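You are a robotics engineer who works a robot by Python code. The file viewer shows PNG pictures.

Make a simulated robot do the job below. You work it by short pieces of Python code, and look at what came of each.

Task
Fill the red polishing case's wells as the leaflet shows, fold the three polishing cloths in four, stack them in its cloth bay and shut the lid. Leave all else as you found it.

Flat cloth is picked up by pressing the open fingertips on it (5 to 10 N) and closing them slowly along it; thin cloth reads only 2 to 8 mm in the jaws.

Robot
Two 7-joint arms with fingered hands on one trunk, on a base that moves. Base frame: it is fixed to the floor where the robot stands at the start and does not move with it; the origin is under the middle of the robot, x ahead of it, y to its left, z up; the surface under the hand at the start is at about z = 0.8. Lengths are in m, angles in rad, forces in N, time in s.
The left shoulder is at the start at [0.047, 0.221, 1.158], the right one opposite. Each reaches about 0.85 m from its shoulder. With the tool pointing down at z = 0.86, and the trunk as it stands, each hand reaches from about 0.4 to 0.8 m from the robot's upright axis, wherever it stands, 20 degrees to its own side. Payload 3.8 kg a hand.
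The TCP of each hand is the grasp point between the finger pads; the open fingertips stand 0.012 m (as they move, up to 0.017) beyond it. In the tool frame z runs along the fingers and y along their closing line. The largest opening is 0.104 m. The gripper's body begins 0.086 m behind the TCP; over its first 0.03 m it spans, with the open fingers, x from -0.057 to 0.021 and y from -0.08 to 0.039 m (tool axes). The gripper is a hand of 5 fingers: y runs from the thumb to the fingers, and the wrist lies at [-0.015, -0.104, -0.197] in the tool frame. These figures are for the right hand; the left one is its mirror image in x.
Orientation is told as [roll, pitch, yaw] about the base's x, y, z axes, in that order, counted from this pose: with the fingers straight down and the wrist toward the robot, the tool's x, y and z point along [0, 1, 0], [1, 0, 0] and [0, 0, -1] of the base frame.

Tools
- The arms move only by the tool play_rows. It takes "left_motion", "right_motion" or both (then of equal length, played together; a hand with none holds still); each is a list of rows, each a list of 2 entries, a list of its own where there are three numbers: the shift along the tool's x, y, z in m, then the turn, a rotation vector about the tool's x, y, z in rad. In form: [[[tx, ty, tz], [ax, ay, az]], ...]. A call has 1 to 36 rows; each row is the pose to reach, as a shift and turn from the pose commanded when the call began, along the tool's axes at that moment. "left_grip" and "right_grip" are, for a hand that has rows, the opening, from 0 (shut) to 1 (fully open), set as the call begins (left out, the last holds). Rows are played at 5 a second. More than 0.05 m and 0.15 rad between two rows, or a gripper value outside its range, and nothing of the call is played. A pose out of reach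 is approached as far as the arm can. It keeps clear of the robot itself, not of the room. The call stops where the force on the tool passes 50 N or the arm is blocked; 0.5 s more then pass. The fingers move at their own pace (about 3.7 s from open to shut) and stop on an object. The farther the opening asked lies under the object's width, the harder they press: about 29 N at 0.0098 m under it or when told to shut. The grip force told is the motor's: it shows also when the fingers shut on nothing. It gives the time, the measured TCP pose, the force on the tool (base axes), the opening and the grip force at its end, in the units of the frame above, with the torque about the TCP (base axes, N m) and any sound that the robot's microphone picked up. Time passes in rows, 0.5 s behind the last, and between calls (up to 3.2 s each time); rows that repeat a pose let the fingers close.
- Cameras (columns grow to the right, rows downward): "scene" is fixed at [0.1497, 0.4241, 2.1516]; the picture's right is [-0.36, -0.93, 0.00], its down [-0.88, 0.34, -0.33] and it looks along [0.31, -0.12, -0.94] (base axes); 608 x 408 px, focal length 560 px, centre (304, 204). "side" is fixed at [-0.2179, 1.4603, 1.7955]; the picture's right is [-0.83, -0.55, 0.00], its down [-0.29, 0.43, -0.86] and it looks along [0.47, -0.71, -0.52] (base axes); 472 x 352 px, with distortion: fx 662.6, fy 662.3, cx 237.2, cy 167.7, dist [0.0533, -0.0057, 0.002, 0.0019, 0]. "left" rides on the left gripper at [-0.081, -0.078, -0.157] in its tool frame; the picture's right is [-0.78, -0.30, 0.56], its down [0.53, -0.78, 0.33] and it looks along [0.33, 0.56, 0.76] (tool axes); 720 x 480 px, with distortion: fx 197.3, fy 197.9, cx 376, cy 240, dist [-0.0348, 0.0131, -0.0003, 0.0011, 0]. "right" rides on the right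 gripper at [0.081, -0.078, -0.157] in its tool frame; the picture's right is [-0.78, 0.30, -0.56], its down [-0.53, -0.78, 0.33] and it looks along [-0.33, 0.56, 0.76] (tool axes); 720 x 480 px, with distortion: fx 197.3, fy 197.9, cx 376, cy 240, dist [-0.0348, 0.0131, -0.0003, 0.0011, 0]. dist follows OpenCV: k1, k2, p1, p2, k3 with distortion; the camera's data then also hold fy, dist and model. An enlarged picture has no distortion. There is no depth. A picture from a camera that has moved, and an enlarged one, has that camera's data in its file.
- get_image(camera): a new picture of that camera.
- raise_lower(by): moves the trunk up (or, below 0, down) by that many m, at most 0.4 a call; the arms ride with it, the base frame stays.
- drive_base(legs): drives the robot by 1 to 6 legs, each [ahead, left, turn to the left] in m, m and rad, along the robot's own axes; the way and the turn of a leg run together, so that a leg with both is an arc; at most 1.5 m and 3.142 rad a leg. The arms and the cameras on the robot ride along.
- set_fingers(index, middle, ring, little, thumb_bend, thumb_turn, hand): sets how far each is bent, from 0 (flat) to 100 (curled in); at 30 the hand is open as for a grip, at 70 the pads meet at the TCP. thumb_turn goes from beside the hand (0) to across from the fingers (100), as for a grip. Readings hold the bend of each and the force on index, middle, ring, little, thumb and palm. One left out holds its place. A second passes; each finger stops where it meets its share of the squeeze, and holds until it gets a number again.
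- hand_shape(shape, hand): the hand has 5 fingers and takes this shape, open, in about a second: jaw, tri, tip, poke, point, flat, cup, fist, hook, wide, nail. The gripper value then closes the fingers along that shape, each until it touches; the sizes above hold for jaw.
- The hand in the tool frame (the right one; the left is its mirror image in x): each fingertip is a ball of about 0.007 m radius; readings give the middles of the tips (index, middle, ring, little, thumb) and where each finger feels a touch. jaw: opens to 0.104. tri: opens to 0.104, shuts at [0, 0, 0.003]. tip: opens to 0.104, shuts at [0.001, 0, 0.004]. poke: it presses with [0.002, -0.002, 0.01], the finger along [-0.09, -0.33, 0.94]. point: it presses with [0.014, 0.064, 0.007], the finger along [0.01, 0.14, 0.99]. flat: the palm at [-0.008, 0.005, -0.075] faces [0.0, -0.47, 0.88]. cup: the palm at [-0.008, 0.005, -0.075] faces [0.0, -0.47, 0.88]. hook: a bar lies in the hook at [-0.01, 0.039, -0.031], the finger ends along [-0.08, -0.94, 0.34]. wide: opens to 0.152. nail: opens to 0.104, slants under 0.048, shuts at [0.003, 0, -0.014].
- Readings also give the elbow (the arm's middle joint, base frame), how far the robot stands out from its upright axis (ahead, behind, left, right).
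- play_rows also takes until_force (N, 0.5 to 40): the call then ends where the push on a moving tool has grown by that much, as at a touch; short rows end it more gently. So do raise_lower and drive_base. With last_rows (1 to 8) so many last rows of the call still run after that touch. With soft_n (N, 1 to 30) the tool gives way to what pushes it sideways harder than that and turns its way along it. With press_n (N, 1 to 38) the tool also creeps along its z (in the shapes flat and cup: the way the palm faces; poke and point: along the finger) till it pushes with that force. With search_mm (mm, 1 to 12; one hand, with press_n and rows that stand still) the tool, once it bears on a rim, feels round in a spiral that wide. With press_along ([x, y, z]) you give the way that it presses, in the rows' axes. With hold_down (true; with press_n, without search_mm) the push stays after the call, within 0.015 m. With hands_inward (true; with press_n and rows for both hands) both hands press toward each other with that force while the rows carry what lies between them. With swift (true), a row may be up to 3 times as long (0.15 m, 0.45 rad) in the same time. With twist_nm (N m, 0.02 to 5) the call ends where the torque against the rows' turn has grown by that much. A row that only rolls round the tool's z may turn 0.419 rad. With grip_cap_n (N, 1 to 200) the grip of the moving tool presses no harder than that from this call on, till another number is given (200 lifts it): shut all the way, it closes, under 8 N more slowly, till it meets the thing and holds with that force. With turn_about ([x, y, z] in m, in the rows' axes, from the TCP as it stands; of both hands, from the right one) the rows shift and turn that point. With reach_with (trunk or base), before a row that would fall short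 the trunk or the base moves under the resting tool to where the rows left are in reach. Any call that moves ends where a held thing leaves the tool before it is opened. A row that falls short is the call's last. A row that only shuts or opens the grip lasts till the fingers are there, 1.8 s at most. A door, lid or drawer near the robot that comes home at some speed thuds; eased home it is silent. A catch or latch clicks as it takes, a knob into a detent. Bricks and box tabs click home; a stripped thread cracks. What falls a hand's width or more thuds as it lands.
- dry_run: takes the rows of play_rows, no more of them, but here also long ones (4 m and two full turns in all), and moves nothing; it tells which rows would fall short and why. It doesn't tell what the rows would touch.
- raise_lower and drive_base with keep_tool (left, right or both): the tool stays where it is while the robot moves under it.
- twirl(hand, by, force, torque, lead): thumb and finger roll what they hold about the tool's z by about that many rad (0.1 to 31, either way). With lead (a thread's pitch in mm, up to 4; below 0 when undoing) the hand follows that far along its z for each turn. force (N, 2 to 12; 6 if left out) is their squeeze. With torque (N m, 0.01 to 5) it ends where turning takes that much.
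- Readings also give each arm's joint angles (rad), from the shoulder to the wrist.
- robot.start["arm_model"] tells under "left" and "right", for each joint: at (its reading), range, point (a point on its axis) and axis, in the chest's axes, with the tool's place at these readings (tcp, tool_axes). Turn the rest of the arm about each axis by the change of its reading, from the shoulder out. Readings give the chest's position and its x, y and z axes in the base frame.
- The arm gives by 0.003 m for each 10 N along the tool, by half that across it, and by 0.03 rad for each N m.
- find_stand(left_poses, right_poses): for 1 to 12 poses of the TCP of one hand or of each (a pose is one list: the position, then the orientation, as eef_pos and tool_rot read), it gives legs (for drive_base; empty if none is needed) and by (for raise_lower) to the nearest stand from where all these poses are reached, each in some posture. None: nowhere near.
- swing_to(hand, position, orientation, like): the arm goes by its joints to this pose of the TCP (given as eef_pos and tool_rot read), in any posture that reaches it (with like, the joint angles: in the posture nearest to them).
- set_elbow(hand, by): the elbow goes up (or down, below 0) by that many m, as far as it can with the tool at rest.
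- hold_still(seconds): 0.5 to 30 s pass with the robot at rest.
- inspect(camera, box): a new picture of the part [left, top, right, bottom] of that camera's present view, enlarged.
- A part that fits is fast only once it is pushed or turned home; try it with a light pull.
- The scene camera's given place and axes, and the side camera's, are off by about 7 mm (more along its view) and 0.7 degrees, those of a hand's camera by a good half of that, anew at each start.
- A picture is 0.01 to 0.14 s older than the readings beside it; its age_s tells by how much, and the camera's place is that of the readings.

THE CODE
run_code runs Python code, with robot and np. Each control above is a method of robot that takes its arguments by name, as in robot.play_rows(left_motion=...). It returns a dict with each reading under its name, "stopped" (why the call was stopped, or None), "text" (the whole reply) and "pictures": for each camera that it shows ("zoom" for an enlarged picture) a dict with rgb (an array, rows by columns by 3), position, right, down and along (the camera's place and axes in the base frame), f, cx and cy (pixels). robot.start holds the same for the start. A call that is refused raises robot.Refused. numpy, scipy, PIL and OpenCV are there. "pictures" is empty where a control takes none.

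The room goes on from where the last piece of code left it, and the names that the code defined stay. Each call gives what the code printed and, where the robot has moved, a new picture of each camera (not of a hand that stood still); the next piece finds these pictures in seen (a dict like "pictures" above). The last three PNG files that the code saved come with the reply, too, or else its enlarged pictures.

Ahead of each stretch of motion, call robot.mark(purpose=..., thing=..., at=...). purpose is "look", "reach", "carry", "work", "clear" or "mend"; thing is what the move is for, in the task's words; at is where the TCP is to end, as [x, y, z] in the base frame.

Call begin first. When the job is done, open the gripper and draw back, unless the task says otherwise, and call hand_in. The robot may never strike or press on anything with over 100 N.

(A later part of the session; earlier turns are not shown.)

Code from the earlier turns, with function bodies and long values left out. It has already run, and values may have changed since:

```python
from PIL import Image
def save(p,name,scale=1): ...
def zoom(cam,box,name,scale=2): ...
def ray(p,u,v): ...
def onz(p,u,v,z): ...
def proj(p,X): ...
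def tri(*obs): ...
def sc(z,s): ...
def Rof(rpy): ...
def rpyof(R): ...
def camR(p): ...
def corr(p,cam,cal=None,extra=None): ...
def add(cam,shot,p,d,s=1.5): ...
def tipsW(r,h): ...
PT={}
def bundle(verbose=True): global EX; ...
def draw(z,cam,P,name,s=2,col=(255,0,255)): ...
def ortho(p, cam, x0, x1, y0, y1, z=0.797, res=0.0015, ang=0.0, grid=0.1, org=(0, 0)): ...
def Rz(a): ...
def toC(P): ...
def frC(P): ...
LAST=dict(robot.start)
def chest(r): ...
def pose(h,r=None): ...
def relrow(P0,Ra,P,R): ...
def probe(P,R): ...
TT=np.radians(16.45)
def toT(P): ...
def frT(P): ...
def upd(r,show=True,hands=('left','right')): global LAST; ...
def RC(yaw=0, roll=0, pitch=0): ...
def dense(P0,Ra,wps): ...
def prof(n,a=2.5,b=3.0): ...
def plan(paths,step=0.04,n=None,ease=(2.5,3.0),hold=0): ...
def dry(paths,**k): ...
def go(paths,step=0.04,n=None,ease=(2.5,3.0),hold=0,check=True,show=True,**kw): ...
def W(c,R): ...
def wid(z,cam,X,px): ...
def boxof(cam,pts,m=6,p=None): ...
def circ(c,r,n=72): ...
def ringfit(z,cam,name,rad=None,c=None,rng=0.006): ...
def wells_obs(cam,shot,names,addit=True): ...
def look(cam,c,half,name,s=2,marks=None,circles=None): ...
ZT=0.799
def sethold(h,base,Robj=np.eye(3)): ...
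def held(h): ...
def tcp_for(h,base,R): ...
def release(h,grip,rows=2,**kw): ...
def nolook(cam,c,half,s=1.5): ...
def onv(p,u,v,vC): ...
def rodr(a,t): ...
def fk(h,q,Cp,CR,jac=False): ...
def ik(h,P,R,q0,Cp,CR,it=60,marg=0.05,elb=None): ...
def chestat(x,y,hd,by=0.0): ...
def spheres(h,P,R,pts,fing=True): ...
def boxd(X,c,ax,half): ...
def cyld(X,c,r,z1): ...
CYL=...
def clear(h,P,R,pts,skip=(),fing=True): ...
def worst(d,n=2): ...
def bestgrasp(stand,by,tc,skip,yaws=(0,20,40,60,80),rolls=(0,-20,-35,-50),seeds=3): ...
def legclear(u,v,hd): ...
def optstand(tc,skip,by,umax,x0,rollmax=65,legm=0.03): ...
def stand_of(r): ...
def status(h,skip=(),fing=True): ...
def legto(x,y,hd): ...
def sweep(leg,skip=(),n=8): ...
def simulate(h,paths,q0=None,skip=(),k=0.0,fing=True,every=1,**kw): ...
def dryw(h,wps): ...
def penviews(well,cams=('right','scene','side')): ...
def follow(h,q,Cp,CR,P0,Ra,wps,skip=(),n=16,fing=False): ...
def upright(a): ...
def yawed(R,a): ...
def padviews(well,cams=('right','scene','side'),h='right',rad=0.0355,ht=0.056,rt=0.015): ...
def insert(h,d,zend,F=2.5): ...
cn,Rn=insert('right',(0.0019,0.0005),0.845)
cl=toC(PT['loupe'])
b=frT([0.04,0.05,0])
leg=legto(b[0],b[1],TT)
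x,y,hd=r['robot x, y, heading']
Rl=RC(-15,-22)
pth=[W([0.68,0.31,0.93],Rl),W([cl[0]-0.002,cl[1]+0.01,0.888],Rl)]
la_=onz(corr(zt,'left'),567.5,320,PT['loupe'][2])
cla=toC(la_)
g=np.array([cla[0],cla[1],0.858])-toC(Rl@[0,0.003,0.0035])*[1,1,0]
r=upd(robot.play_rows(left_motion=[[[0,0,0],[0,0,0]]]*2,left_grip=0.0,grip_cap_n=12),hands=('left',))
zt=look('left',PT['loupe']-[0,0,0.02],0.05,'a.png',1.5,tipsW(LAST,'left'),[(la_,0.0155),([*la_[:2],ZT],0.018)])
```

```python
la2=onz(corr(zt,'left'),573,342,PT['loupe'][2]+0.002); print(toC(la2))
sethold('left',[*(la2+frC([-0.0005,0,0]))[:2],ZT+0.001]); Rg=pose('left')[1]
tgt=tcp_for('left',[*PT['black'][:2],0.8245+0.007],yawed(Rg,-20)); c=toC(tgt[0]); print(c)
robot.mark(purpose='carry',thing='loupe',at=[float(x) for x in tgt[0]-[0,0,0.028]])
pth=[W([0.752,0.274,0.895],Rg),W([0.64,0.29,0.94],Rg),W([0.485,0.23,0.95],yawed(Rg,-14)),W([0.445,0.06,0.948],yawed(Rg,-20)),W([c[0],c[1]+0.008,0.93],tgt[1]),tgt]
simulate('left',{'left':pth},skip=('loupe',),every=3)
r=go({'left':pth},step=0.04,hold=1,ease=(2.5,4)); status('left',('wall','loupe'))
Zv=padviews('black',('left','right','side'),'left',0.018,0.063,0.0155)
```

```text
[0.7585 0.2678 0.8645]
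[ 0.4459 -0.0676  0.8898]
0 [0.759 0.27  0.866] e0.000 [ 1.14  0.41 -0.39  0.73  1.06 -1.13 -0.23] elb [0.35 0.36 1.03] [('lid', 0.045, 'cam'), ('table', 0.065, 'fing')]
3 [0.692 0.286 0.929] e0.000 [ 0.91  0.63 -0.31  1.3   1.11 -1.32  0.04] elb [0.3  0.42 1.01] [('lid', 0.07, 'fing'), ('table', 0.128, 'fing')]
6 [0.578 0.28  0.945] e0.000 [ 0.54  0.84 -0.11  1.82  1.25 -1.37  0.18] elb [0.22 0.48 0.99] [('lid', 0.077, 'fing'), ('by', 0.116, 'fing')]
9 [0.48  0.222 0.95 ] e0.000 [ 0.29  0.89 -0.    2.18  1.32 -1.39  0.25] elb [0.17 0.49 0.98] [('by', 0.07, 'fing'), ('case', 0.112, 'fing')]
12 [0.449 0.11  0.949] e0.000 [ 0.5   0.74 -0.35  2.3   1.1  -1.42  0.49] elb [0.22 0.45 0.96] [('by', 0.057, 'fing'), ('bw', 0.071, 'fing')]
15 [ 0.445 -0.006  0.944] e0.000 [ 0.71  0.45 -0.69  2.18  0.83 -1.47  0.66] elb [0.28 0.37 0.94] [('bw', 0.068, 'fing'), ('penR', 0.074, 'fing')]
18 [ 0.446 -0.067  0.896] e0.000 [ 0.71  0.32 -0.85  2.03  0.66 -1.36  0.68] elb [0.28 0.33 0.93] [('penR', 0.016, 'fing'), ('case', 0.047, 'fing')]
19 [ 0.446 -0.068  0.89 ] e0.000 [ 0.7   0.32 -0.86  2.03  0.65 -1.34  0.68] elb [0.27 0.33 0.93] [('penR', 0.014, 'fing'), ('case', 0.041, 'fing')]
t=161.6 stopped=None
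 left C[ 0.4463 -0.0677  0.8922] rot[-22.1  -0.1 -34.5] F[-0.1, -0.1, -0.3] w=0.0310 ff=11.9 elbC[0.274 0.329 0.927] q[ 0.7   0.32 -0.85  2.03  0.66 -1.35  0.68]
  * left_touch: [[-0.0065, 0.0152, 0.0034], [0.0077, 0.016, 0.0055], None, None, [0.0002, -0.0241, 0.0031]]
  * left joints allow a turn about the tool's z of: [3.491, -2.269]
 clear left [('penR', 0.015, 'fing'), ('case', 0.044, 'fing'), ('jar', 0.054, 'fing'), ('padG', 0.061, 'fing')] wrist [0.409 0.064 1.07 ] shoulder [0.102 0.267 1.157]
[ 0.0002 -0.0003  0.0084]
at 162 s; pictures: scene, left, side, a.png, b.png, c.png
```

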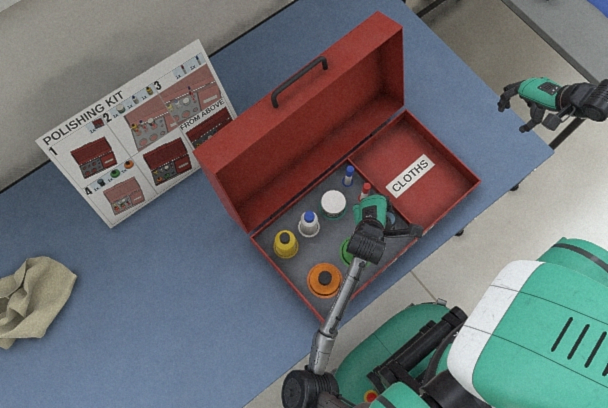

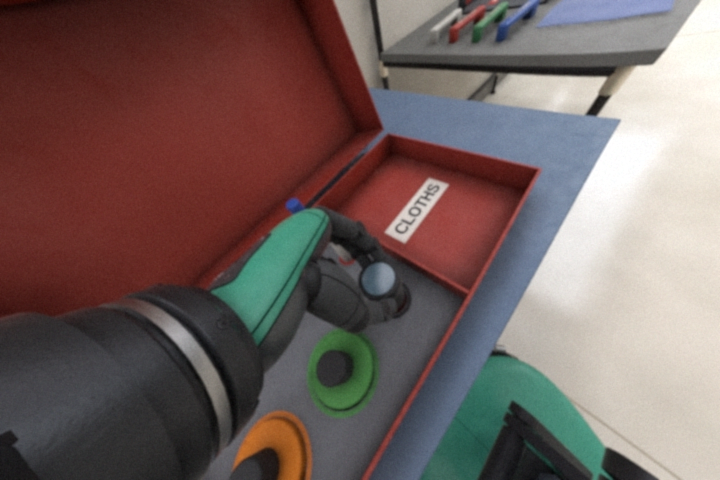

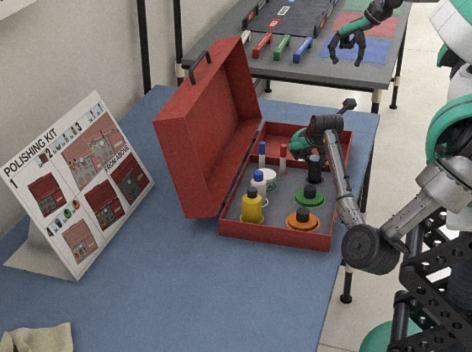

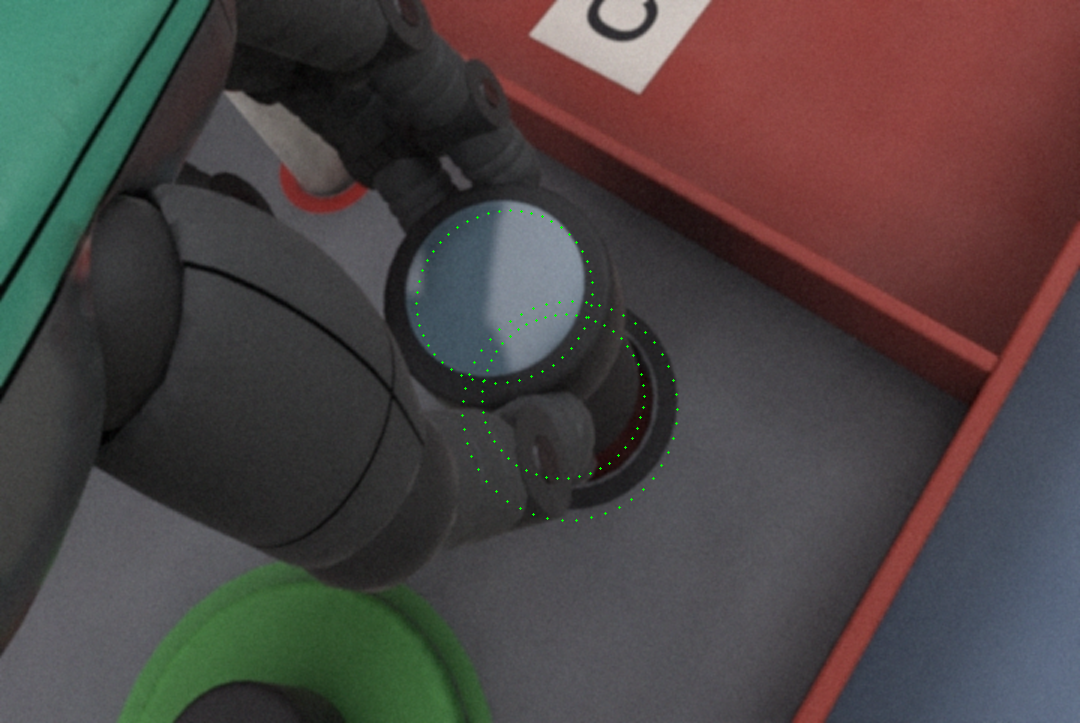

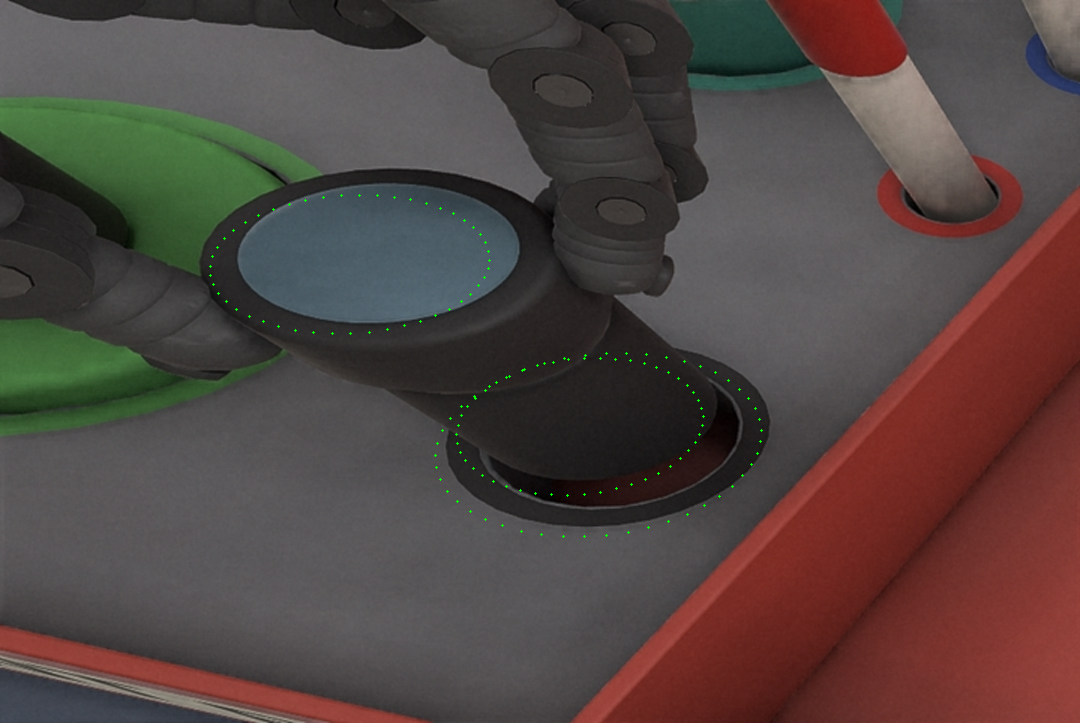

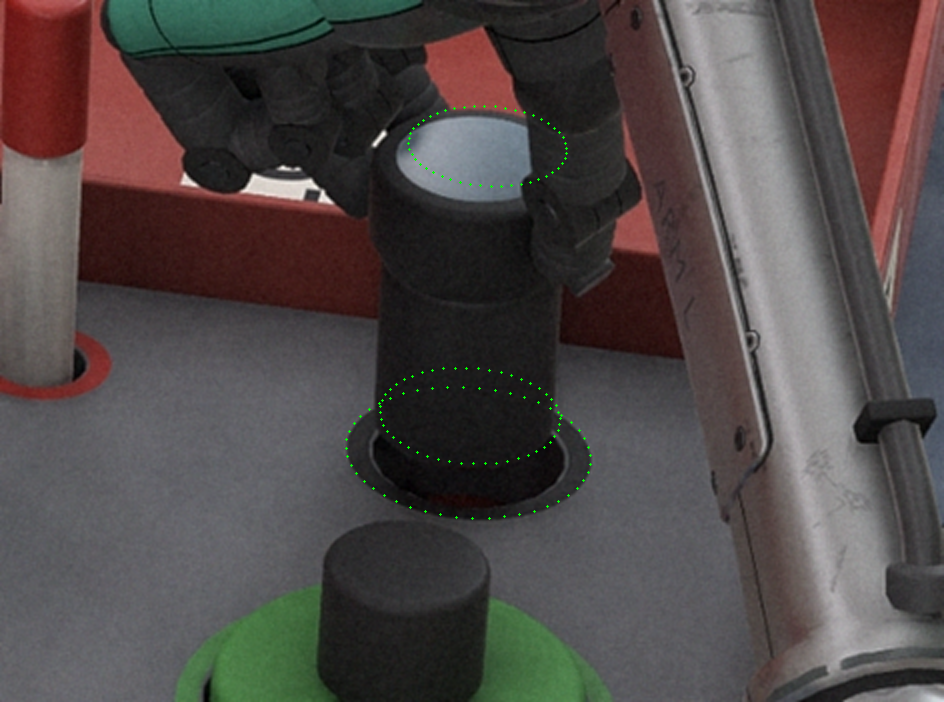

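```python
cn,Rn=insert('left',(-0.0011,-0.0005),0.855); status('left',('wall','loupe'))
```

```text
t=164.0 stopped=stopped in row 10 (left hand): the force on the tool changed by as much as was asked; the commanded pose now lies on the row's line, as far along as the tool got
 left C[ 0.4448 -0.068   0.8637] rot[-22.1  -0.1 -34.4] F[-0.1, -0.4, 0.8] w=0.0323 ff=11.8 elbC[0.263 0.334 0.92 ] q[ 0.65  0.34 -0.88  2.    0.62 -1.28  0.66]
  * left_touch: [[-0.0068, 0.0161, 0.0033], [0.0069, 0.0161, 0.0056], None, None, [-0.0003, -0.0228, 0.0036]]
  * left joints allow a turn about the tool's z of: [3.491, -1.047]
  * stopped in row 10 (left hand): the force on the tool changed by as much as was asked; the commanded pose now lies on the row's line, as far along as the tool got
base [ 0.4424 -0.069   0.8054]
 clear left [('penR', 0.013, 'fing'), ('case', 0.015, 'fing'), ('jar', 0.038, 'fing'), ('padG', 0.044, 'thumb')] wrist [0.408 0.064 1.041] shoulder [0.102 0.267 1.157]
at 164 s; pictures: scene, left, side
```

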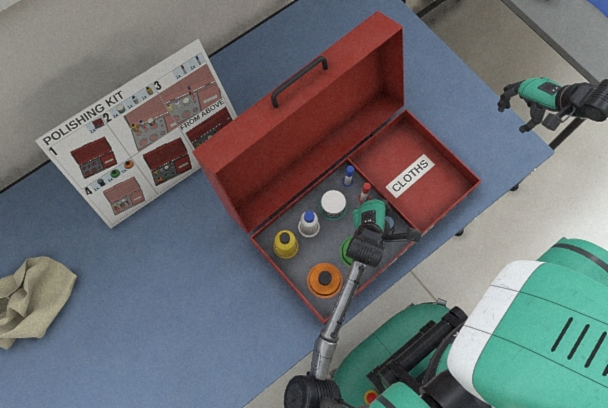

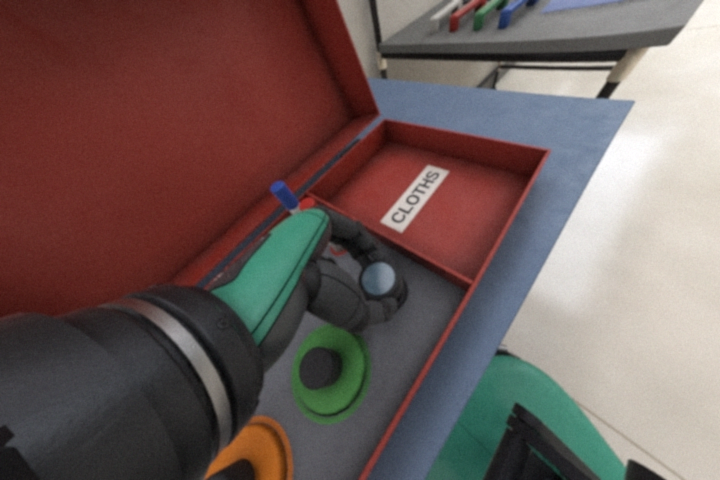

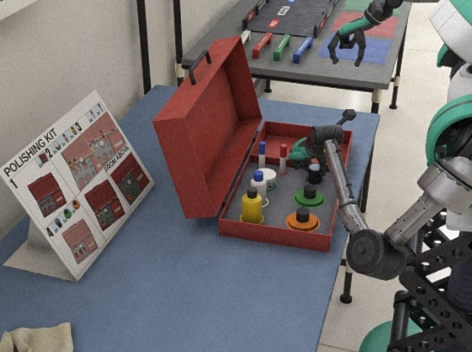

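```python
CYL['loupe']=((0.445,-0.068),0.021,0.867)
robot.mark(purpose='clear',thing='loupe',at=[float(x) for x in frC([0.48,0.30,1.03])])
r=release('left',0.56,1)
pth=[W([cn[0]-0.002,cn[1]+0.008,0.90],Rn),W([0.45,0.10,0.97],RC(-28,-17)),W([0.49,0.31,1.03],RC(-8,-8))]
simulate('left',{'left':pth},skip=('loupe',),every=4)
r=go({'left':pth},step=0.045,ease=(2.0,3))
robot.mark(purpose='reach',thing='beige cloth',at=[float(x) for x in frT([0.8,0.75,0.85])])
b=frT([0.10,0.58,0]); leg=legto(b[0],b[1],TT); sweep(leg,('wall',),5)
zf=zoom('scene',[250,150,420,310],'a.png',2)
zf=zoom('side',[225,130,350,240],'b.png',2)
```

```text
t=165.7 stopped=None
 left C[ 0.4449 -0.068   0.8633] rot[-22.1  -0.1 -34.9] F[0.0, 0.0, 0.2] w=0.0585 ff=0.0 elbC[0.263 0.334 0.92 ] q[ 0.65  0.34 -0.88  2.    0.63 -1.28  0.65]
  * left_mean force: [-0.06, -0.19, 0.52]
  * right_mean force: [0.11, 0.14, -0.09]
  * left joints allow a turn about the tool's z of: [3.491, -1.047]
0 [ 0.444 -0.067  0.871] e0.000 [ 0.66  0.33 -0.87  2.01  0.64 -1.29  0.66] elb [0.27 0.33 0.92] [('penR', 0.013, 'fing'), ('case', 0.022, 'fing')]
4 [0.446 0.034 0.95 ] e0.000 [ 0.69  0.54 -0.63  2.27  0.83 -1.51  0.7 ] elb [0.27 0.4  0.95] [('bw', 0.065, 'fing'), ('by', 0.088, 'fing')]
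8 [0.46  0.182 0.997] e0.000 [ 0.55  0.88 -0.2   2.39  1.09 -1.57  0.66] elb [0.22 0.48 0.99] [('by', 0.107, 'fing'), ('bw', 0.138, 'fing')]
12 [0.488 0.304 1.029] e0.000 [ 0.38  1.04  0.17  2.29  1.18 -1.61  0.55] elb [0.18 0.52 1.03] [('lid', 0.175, 'fing'), ('by', 0.185, 'fing')]
13 [0.49 0.31 1.03] e0.000 [ 0.37  1.05  0.18  2.28  1.18 -1.61  0.55] elb [0.18 0.52 1.03] [('lid', 0.178, 'fing'), ('by', 0.19, 'fing')]
t=168.8 stopped=None
 left C[0.4893 0.3105 1.0304] rot[-8.1  0.2 -8. ] F[0.0, 0.0, 0.2] w=0.0585 ff=0.2 elbC[0.18  0.517 1.021] q[ 0.38  1.03  0.19  2.28  1.17 -1.63  0.54]
  * left joints allow a turn about the tool's z of: [3.491, -2.618]
0.20 [0.053 0.154] leg 0.401 [('left', array([0.51, 0.42, 1.03]), [('table', 0.213, 'elbow'), ('lid', 0.244, 'fing')]), ('right', array([ 0.43, -0.29,  1.04]), [('case', 0.203, 'fing'), ('lid', 0.205, 'fing')])]
0.40 [0.065 0.261] leg 0.499 [('left', array([0.52, 0.52, 1.03]), [('table', 0.207, 'elbow'), ('lid', 0.33, 'fing')]), ('right', array([ 0.45, -0.18,  1.04]), [('penR', 0.18, 'fing'), ('lid', 0.188, 'fing')])]
0.60 [0.077 0.367] leg 0.600 [('left', array([0.54, 0.63, 1.03]), [('table', 0.2, 'elbow'), ('lid', 0.425, 'fing')]), ('right', array([ 0.47, -0.08,  1.04]), [('penR', 0.144, 'fing'), ('penB', 0.162, 'fing')])]
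0.80 [0.088 0.474] leg 0.702 [('left', array([0.56, 0.74, 1.03]), [('table', 0.194, 'elbow'), ('lid', 0.521, 'cam')]), ('right', array([0.48, 0.03, 1.04]), [('bw', 0.152, 'fing'), ('penR', 0.152, 'fing')])]
1.00 [0.1  0.58] leg 0.806 [('left', array([0.57, 0.84, 1.03]), [('table', 0.189, 'elbow'), ('lid', 0.61, 'cam')]), ('right', array([0.5 , 0.13, 1.04]), [('lid', 0.137, 'fing'), ('bw', 0.143, 'fing')])]
at 169 s; pictures: scene, left, side, a.png, b.png
```

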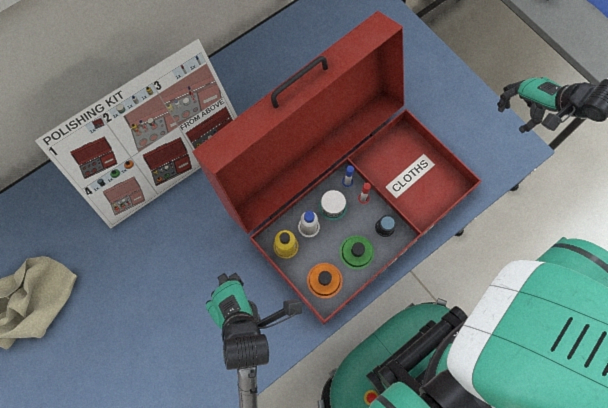

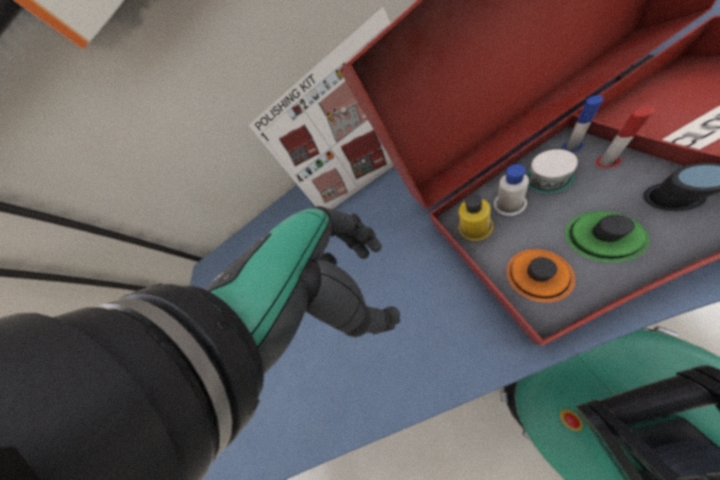

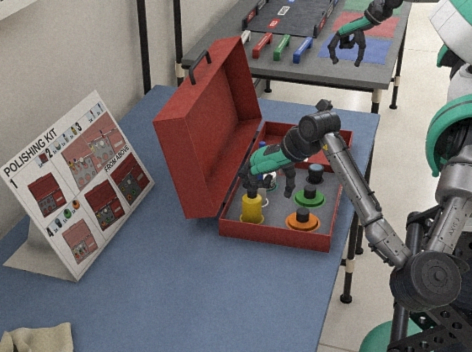

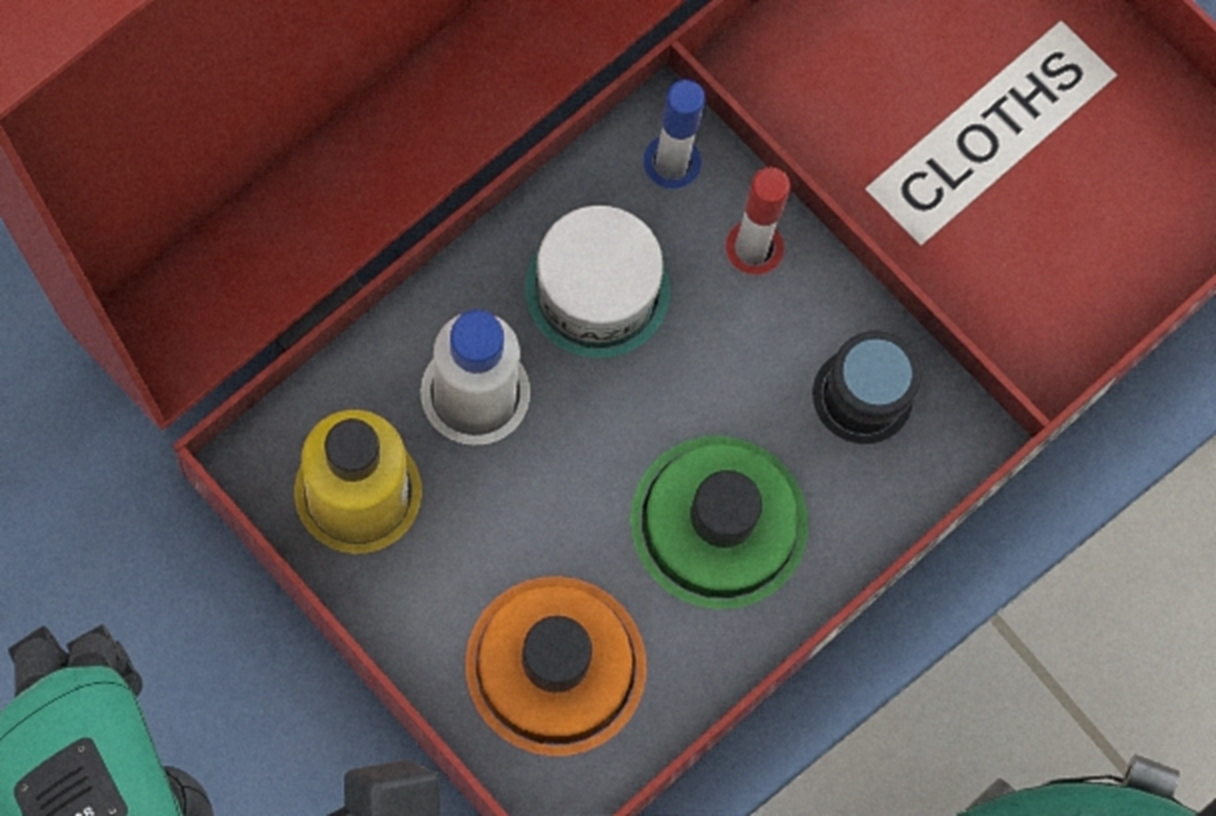

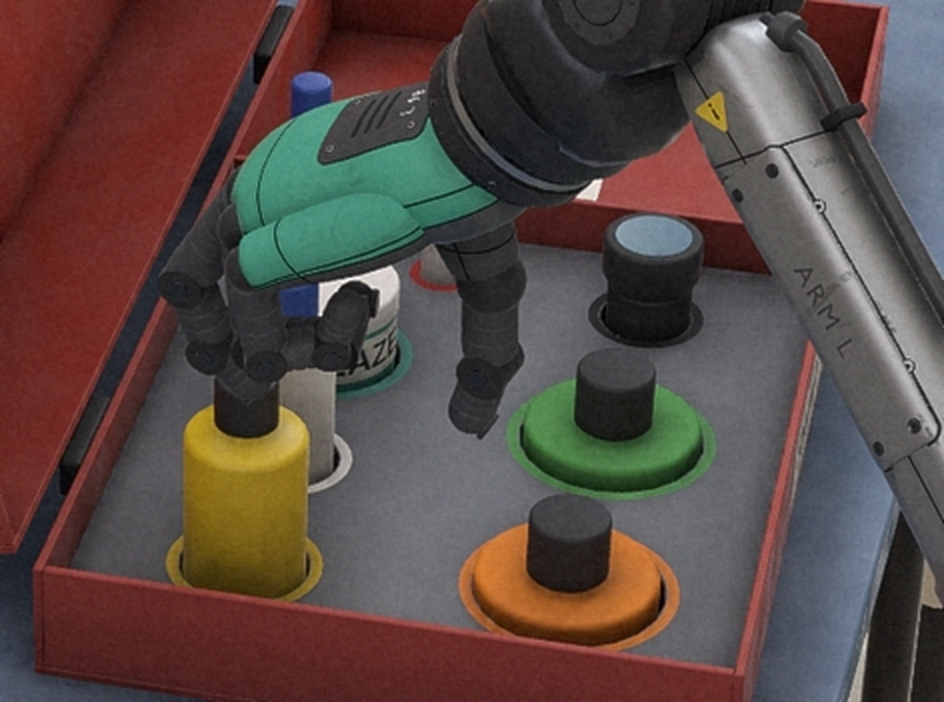

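```python
r=upd(robot.drive_base(legs=[leg])); x,y,hd=r['robot x, y, heading']; print(toT([x,y,0]),np.degrees(hd-TT))
def lookT(cam,u,v,half,name,s=2,z=0.82,**k): return look(cam,frT([u,v,z]),half,name,s,**k)
zA=lookT('scene',0.83,0.76,0.15,'a.png')
zB=lookT('left',0.83,0.76,0.15,'b.png')
zC=lookT('right',0.83,0.76,0.15,'c.png')
```

```text
t=172.7 stopped=None
 left C[0.5711 0.8411 1.0303] rot[-8.   0.2 -7.6] F[-0.1, 0.0, -0.1] w=0.0585 ff=0.0 elbC[0.26  1.045 1.022] q[ 0.38  1.03  0.18  2.28  1.17 -1.63  0.54]
 right C[0.5001 0.1344 1.0407] rot[ 7.9  0.1 -9. ] F[0.3, 0.0, -0.5] w=0.0479 ff=0.1 elbC[0.062 0.088 1.229] q[ 1.17  2.05 -0.94  2.18  1.75 -0.91  0.39]
[0.0969 0.5824 0.    ] 0.3376633973331187
at 173 s; pictures: scene, right, left, side, a.png, b.png, c.png
```

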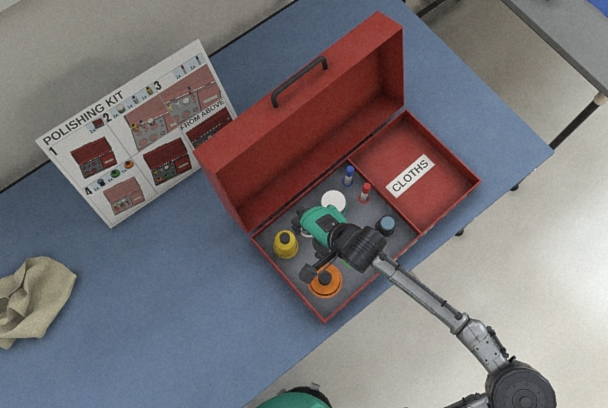

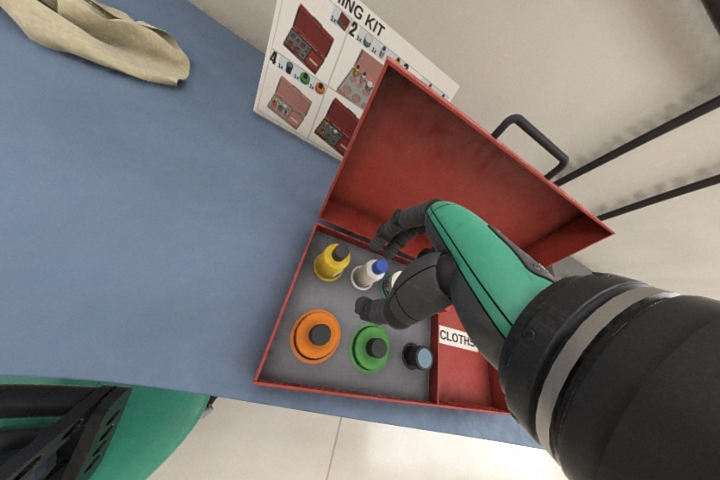

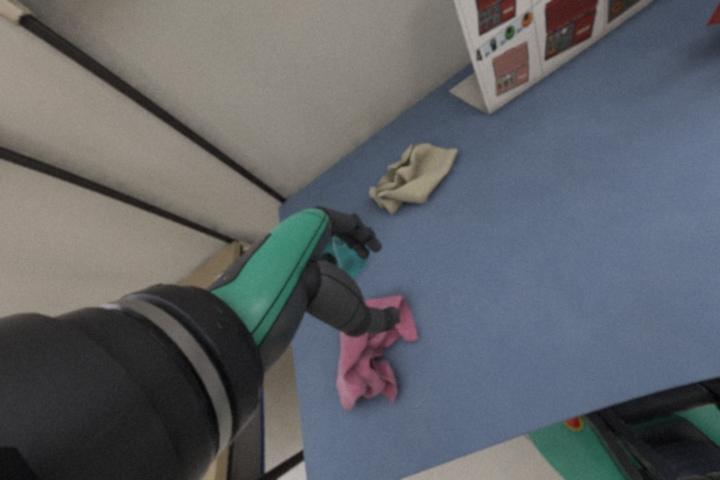

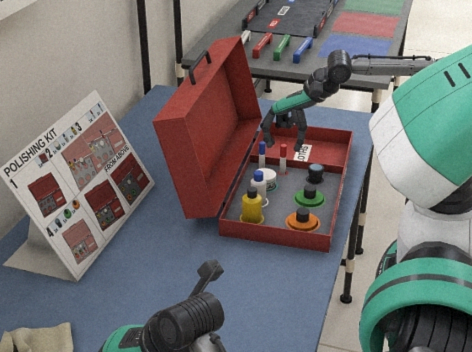

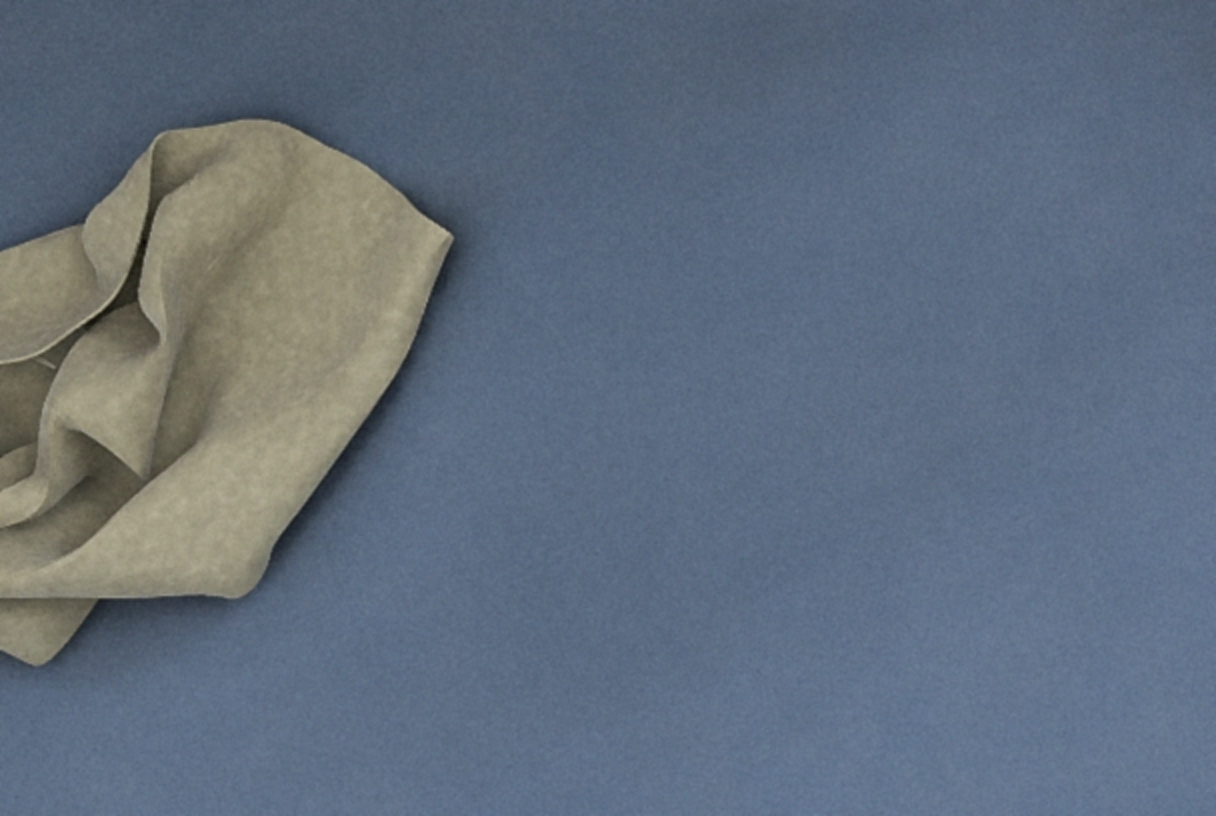

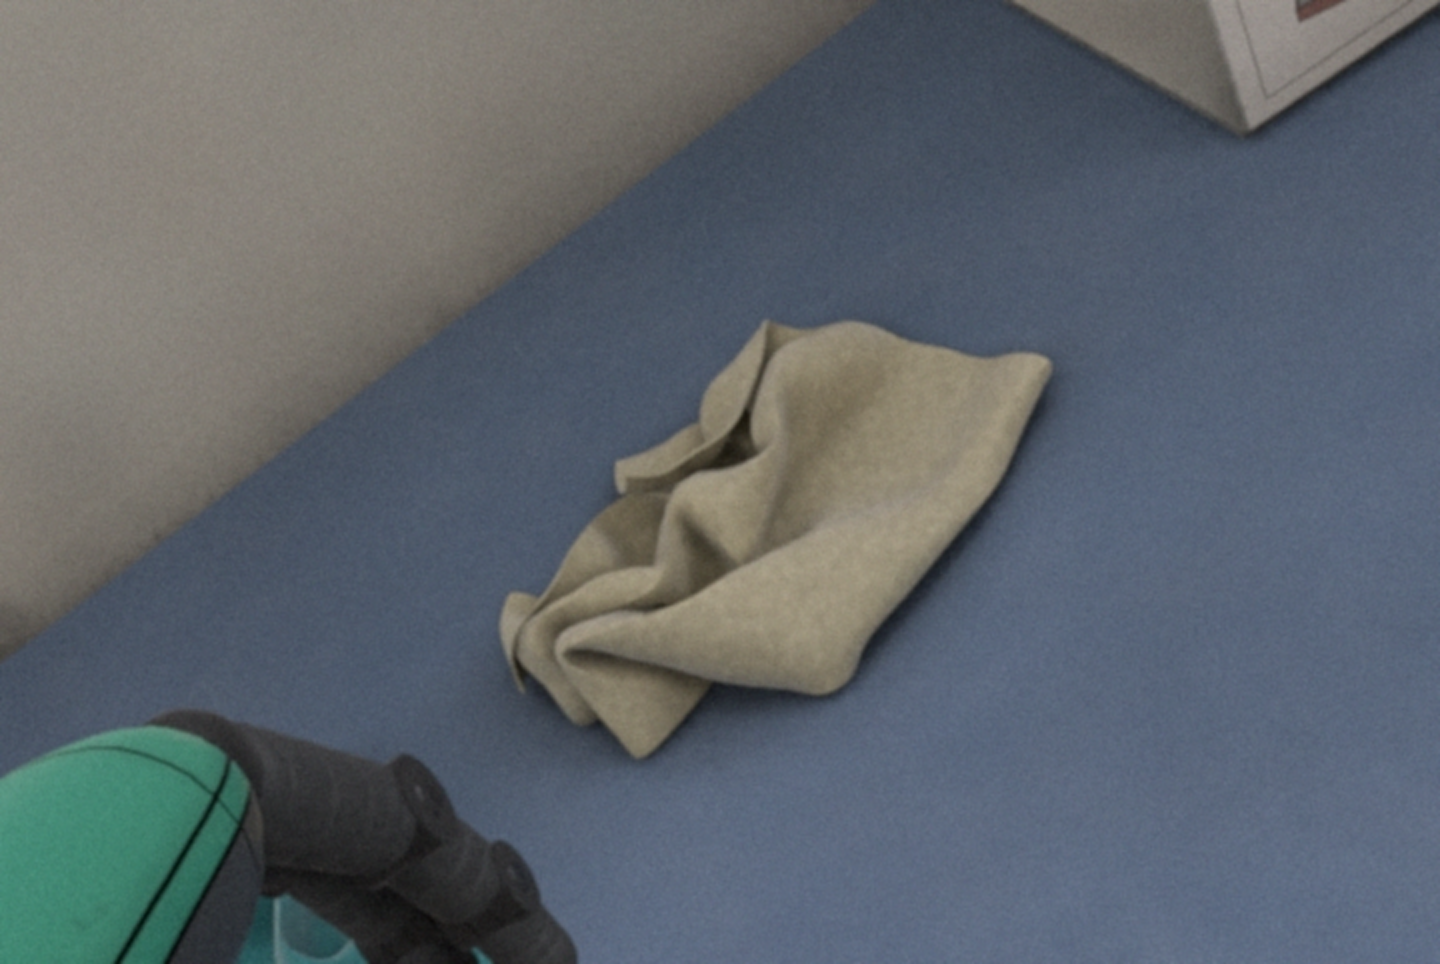

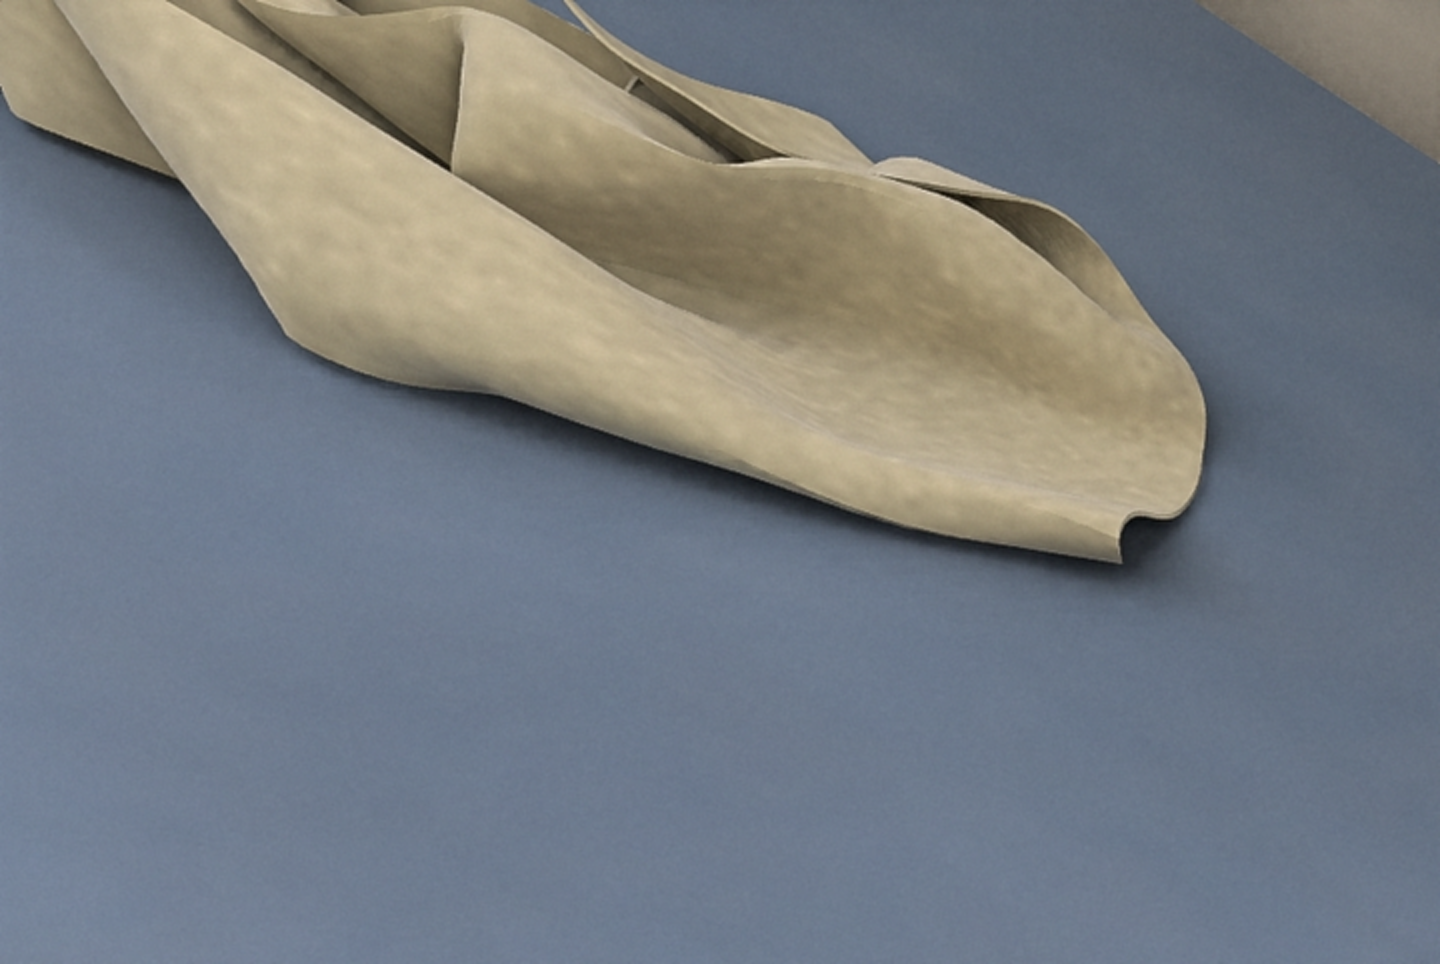

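```python
A_,B_,C_=corr(zA,'scene'),corr(zB,'left'),corr(zC,'right')
for n,ob in {'A':((A_,453,237),(B_,1052,368),(C_,1120,562)),'B':((A_,38,665),(B_,640,757),(C_,15,115)),'M':((A_,243,597),(B_,825,692),(C_,290,335)),'peak':((A_,68,428),(B_,683,513),(C_,465,40))}.items():
    X,e=tri(*ob); print(n,toT(X),e)
for uv,z in (((520,690),0.8),((620,470),0.84),((565,655),0.85)): print(uv,toT(onz(B_,*uv,z)))
pl=robot.get_image(camera='left')['pictures']['left']
zP=lookT('left',0.53,1.04,0.14,'a.png')
Image.fromarray(ortho(pl,'left',0.3,1.15,0.3,1.4,z=0.81,res=0.001,ang=TT)).save('b.png')
zD=lookT('side',0.83,0.70,0.12,'c.png')
```

```text
A [0.8186 0.6139 0.812 ] [0.0021 0.002  0.0022]
B [0.7762 0.8344 0.805 ] [0.0019 0.0026 0.0039]
M [0.7491 0.7584 0.8071] [0.0023 0.0022 0.0043]
peak [0.8345 0.7657 0.8482] [0.003  0.0023 0.0048]
(520, 690) [0.8498 0.8647 0.8   ]
(620, 470) [0.8853 0.7746 0.84  ]
(565, 655) [0.8013 0.8361 0.85  ]
at 173 s; pictures: a.png, b.png, c.png
```

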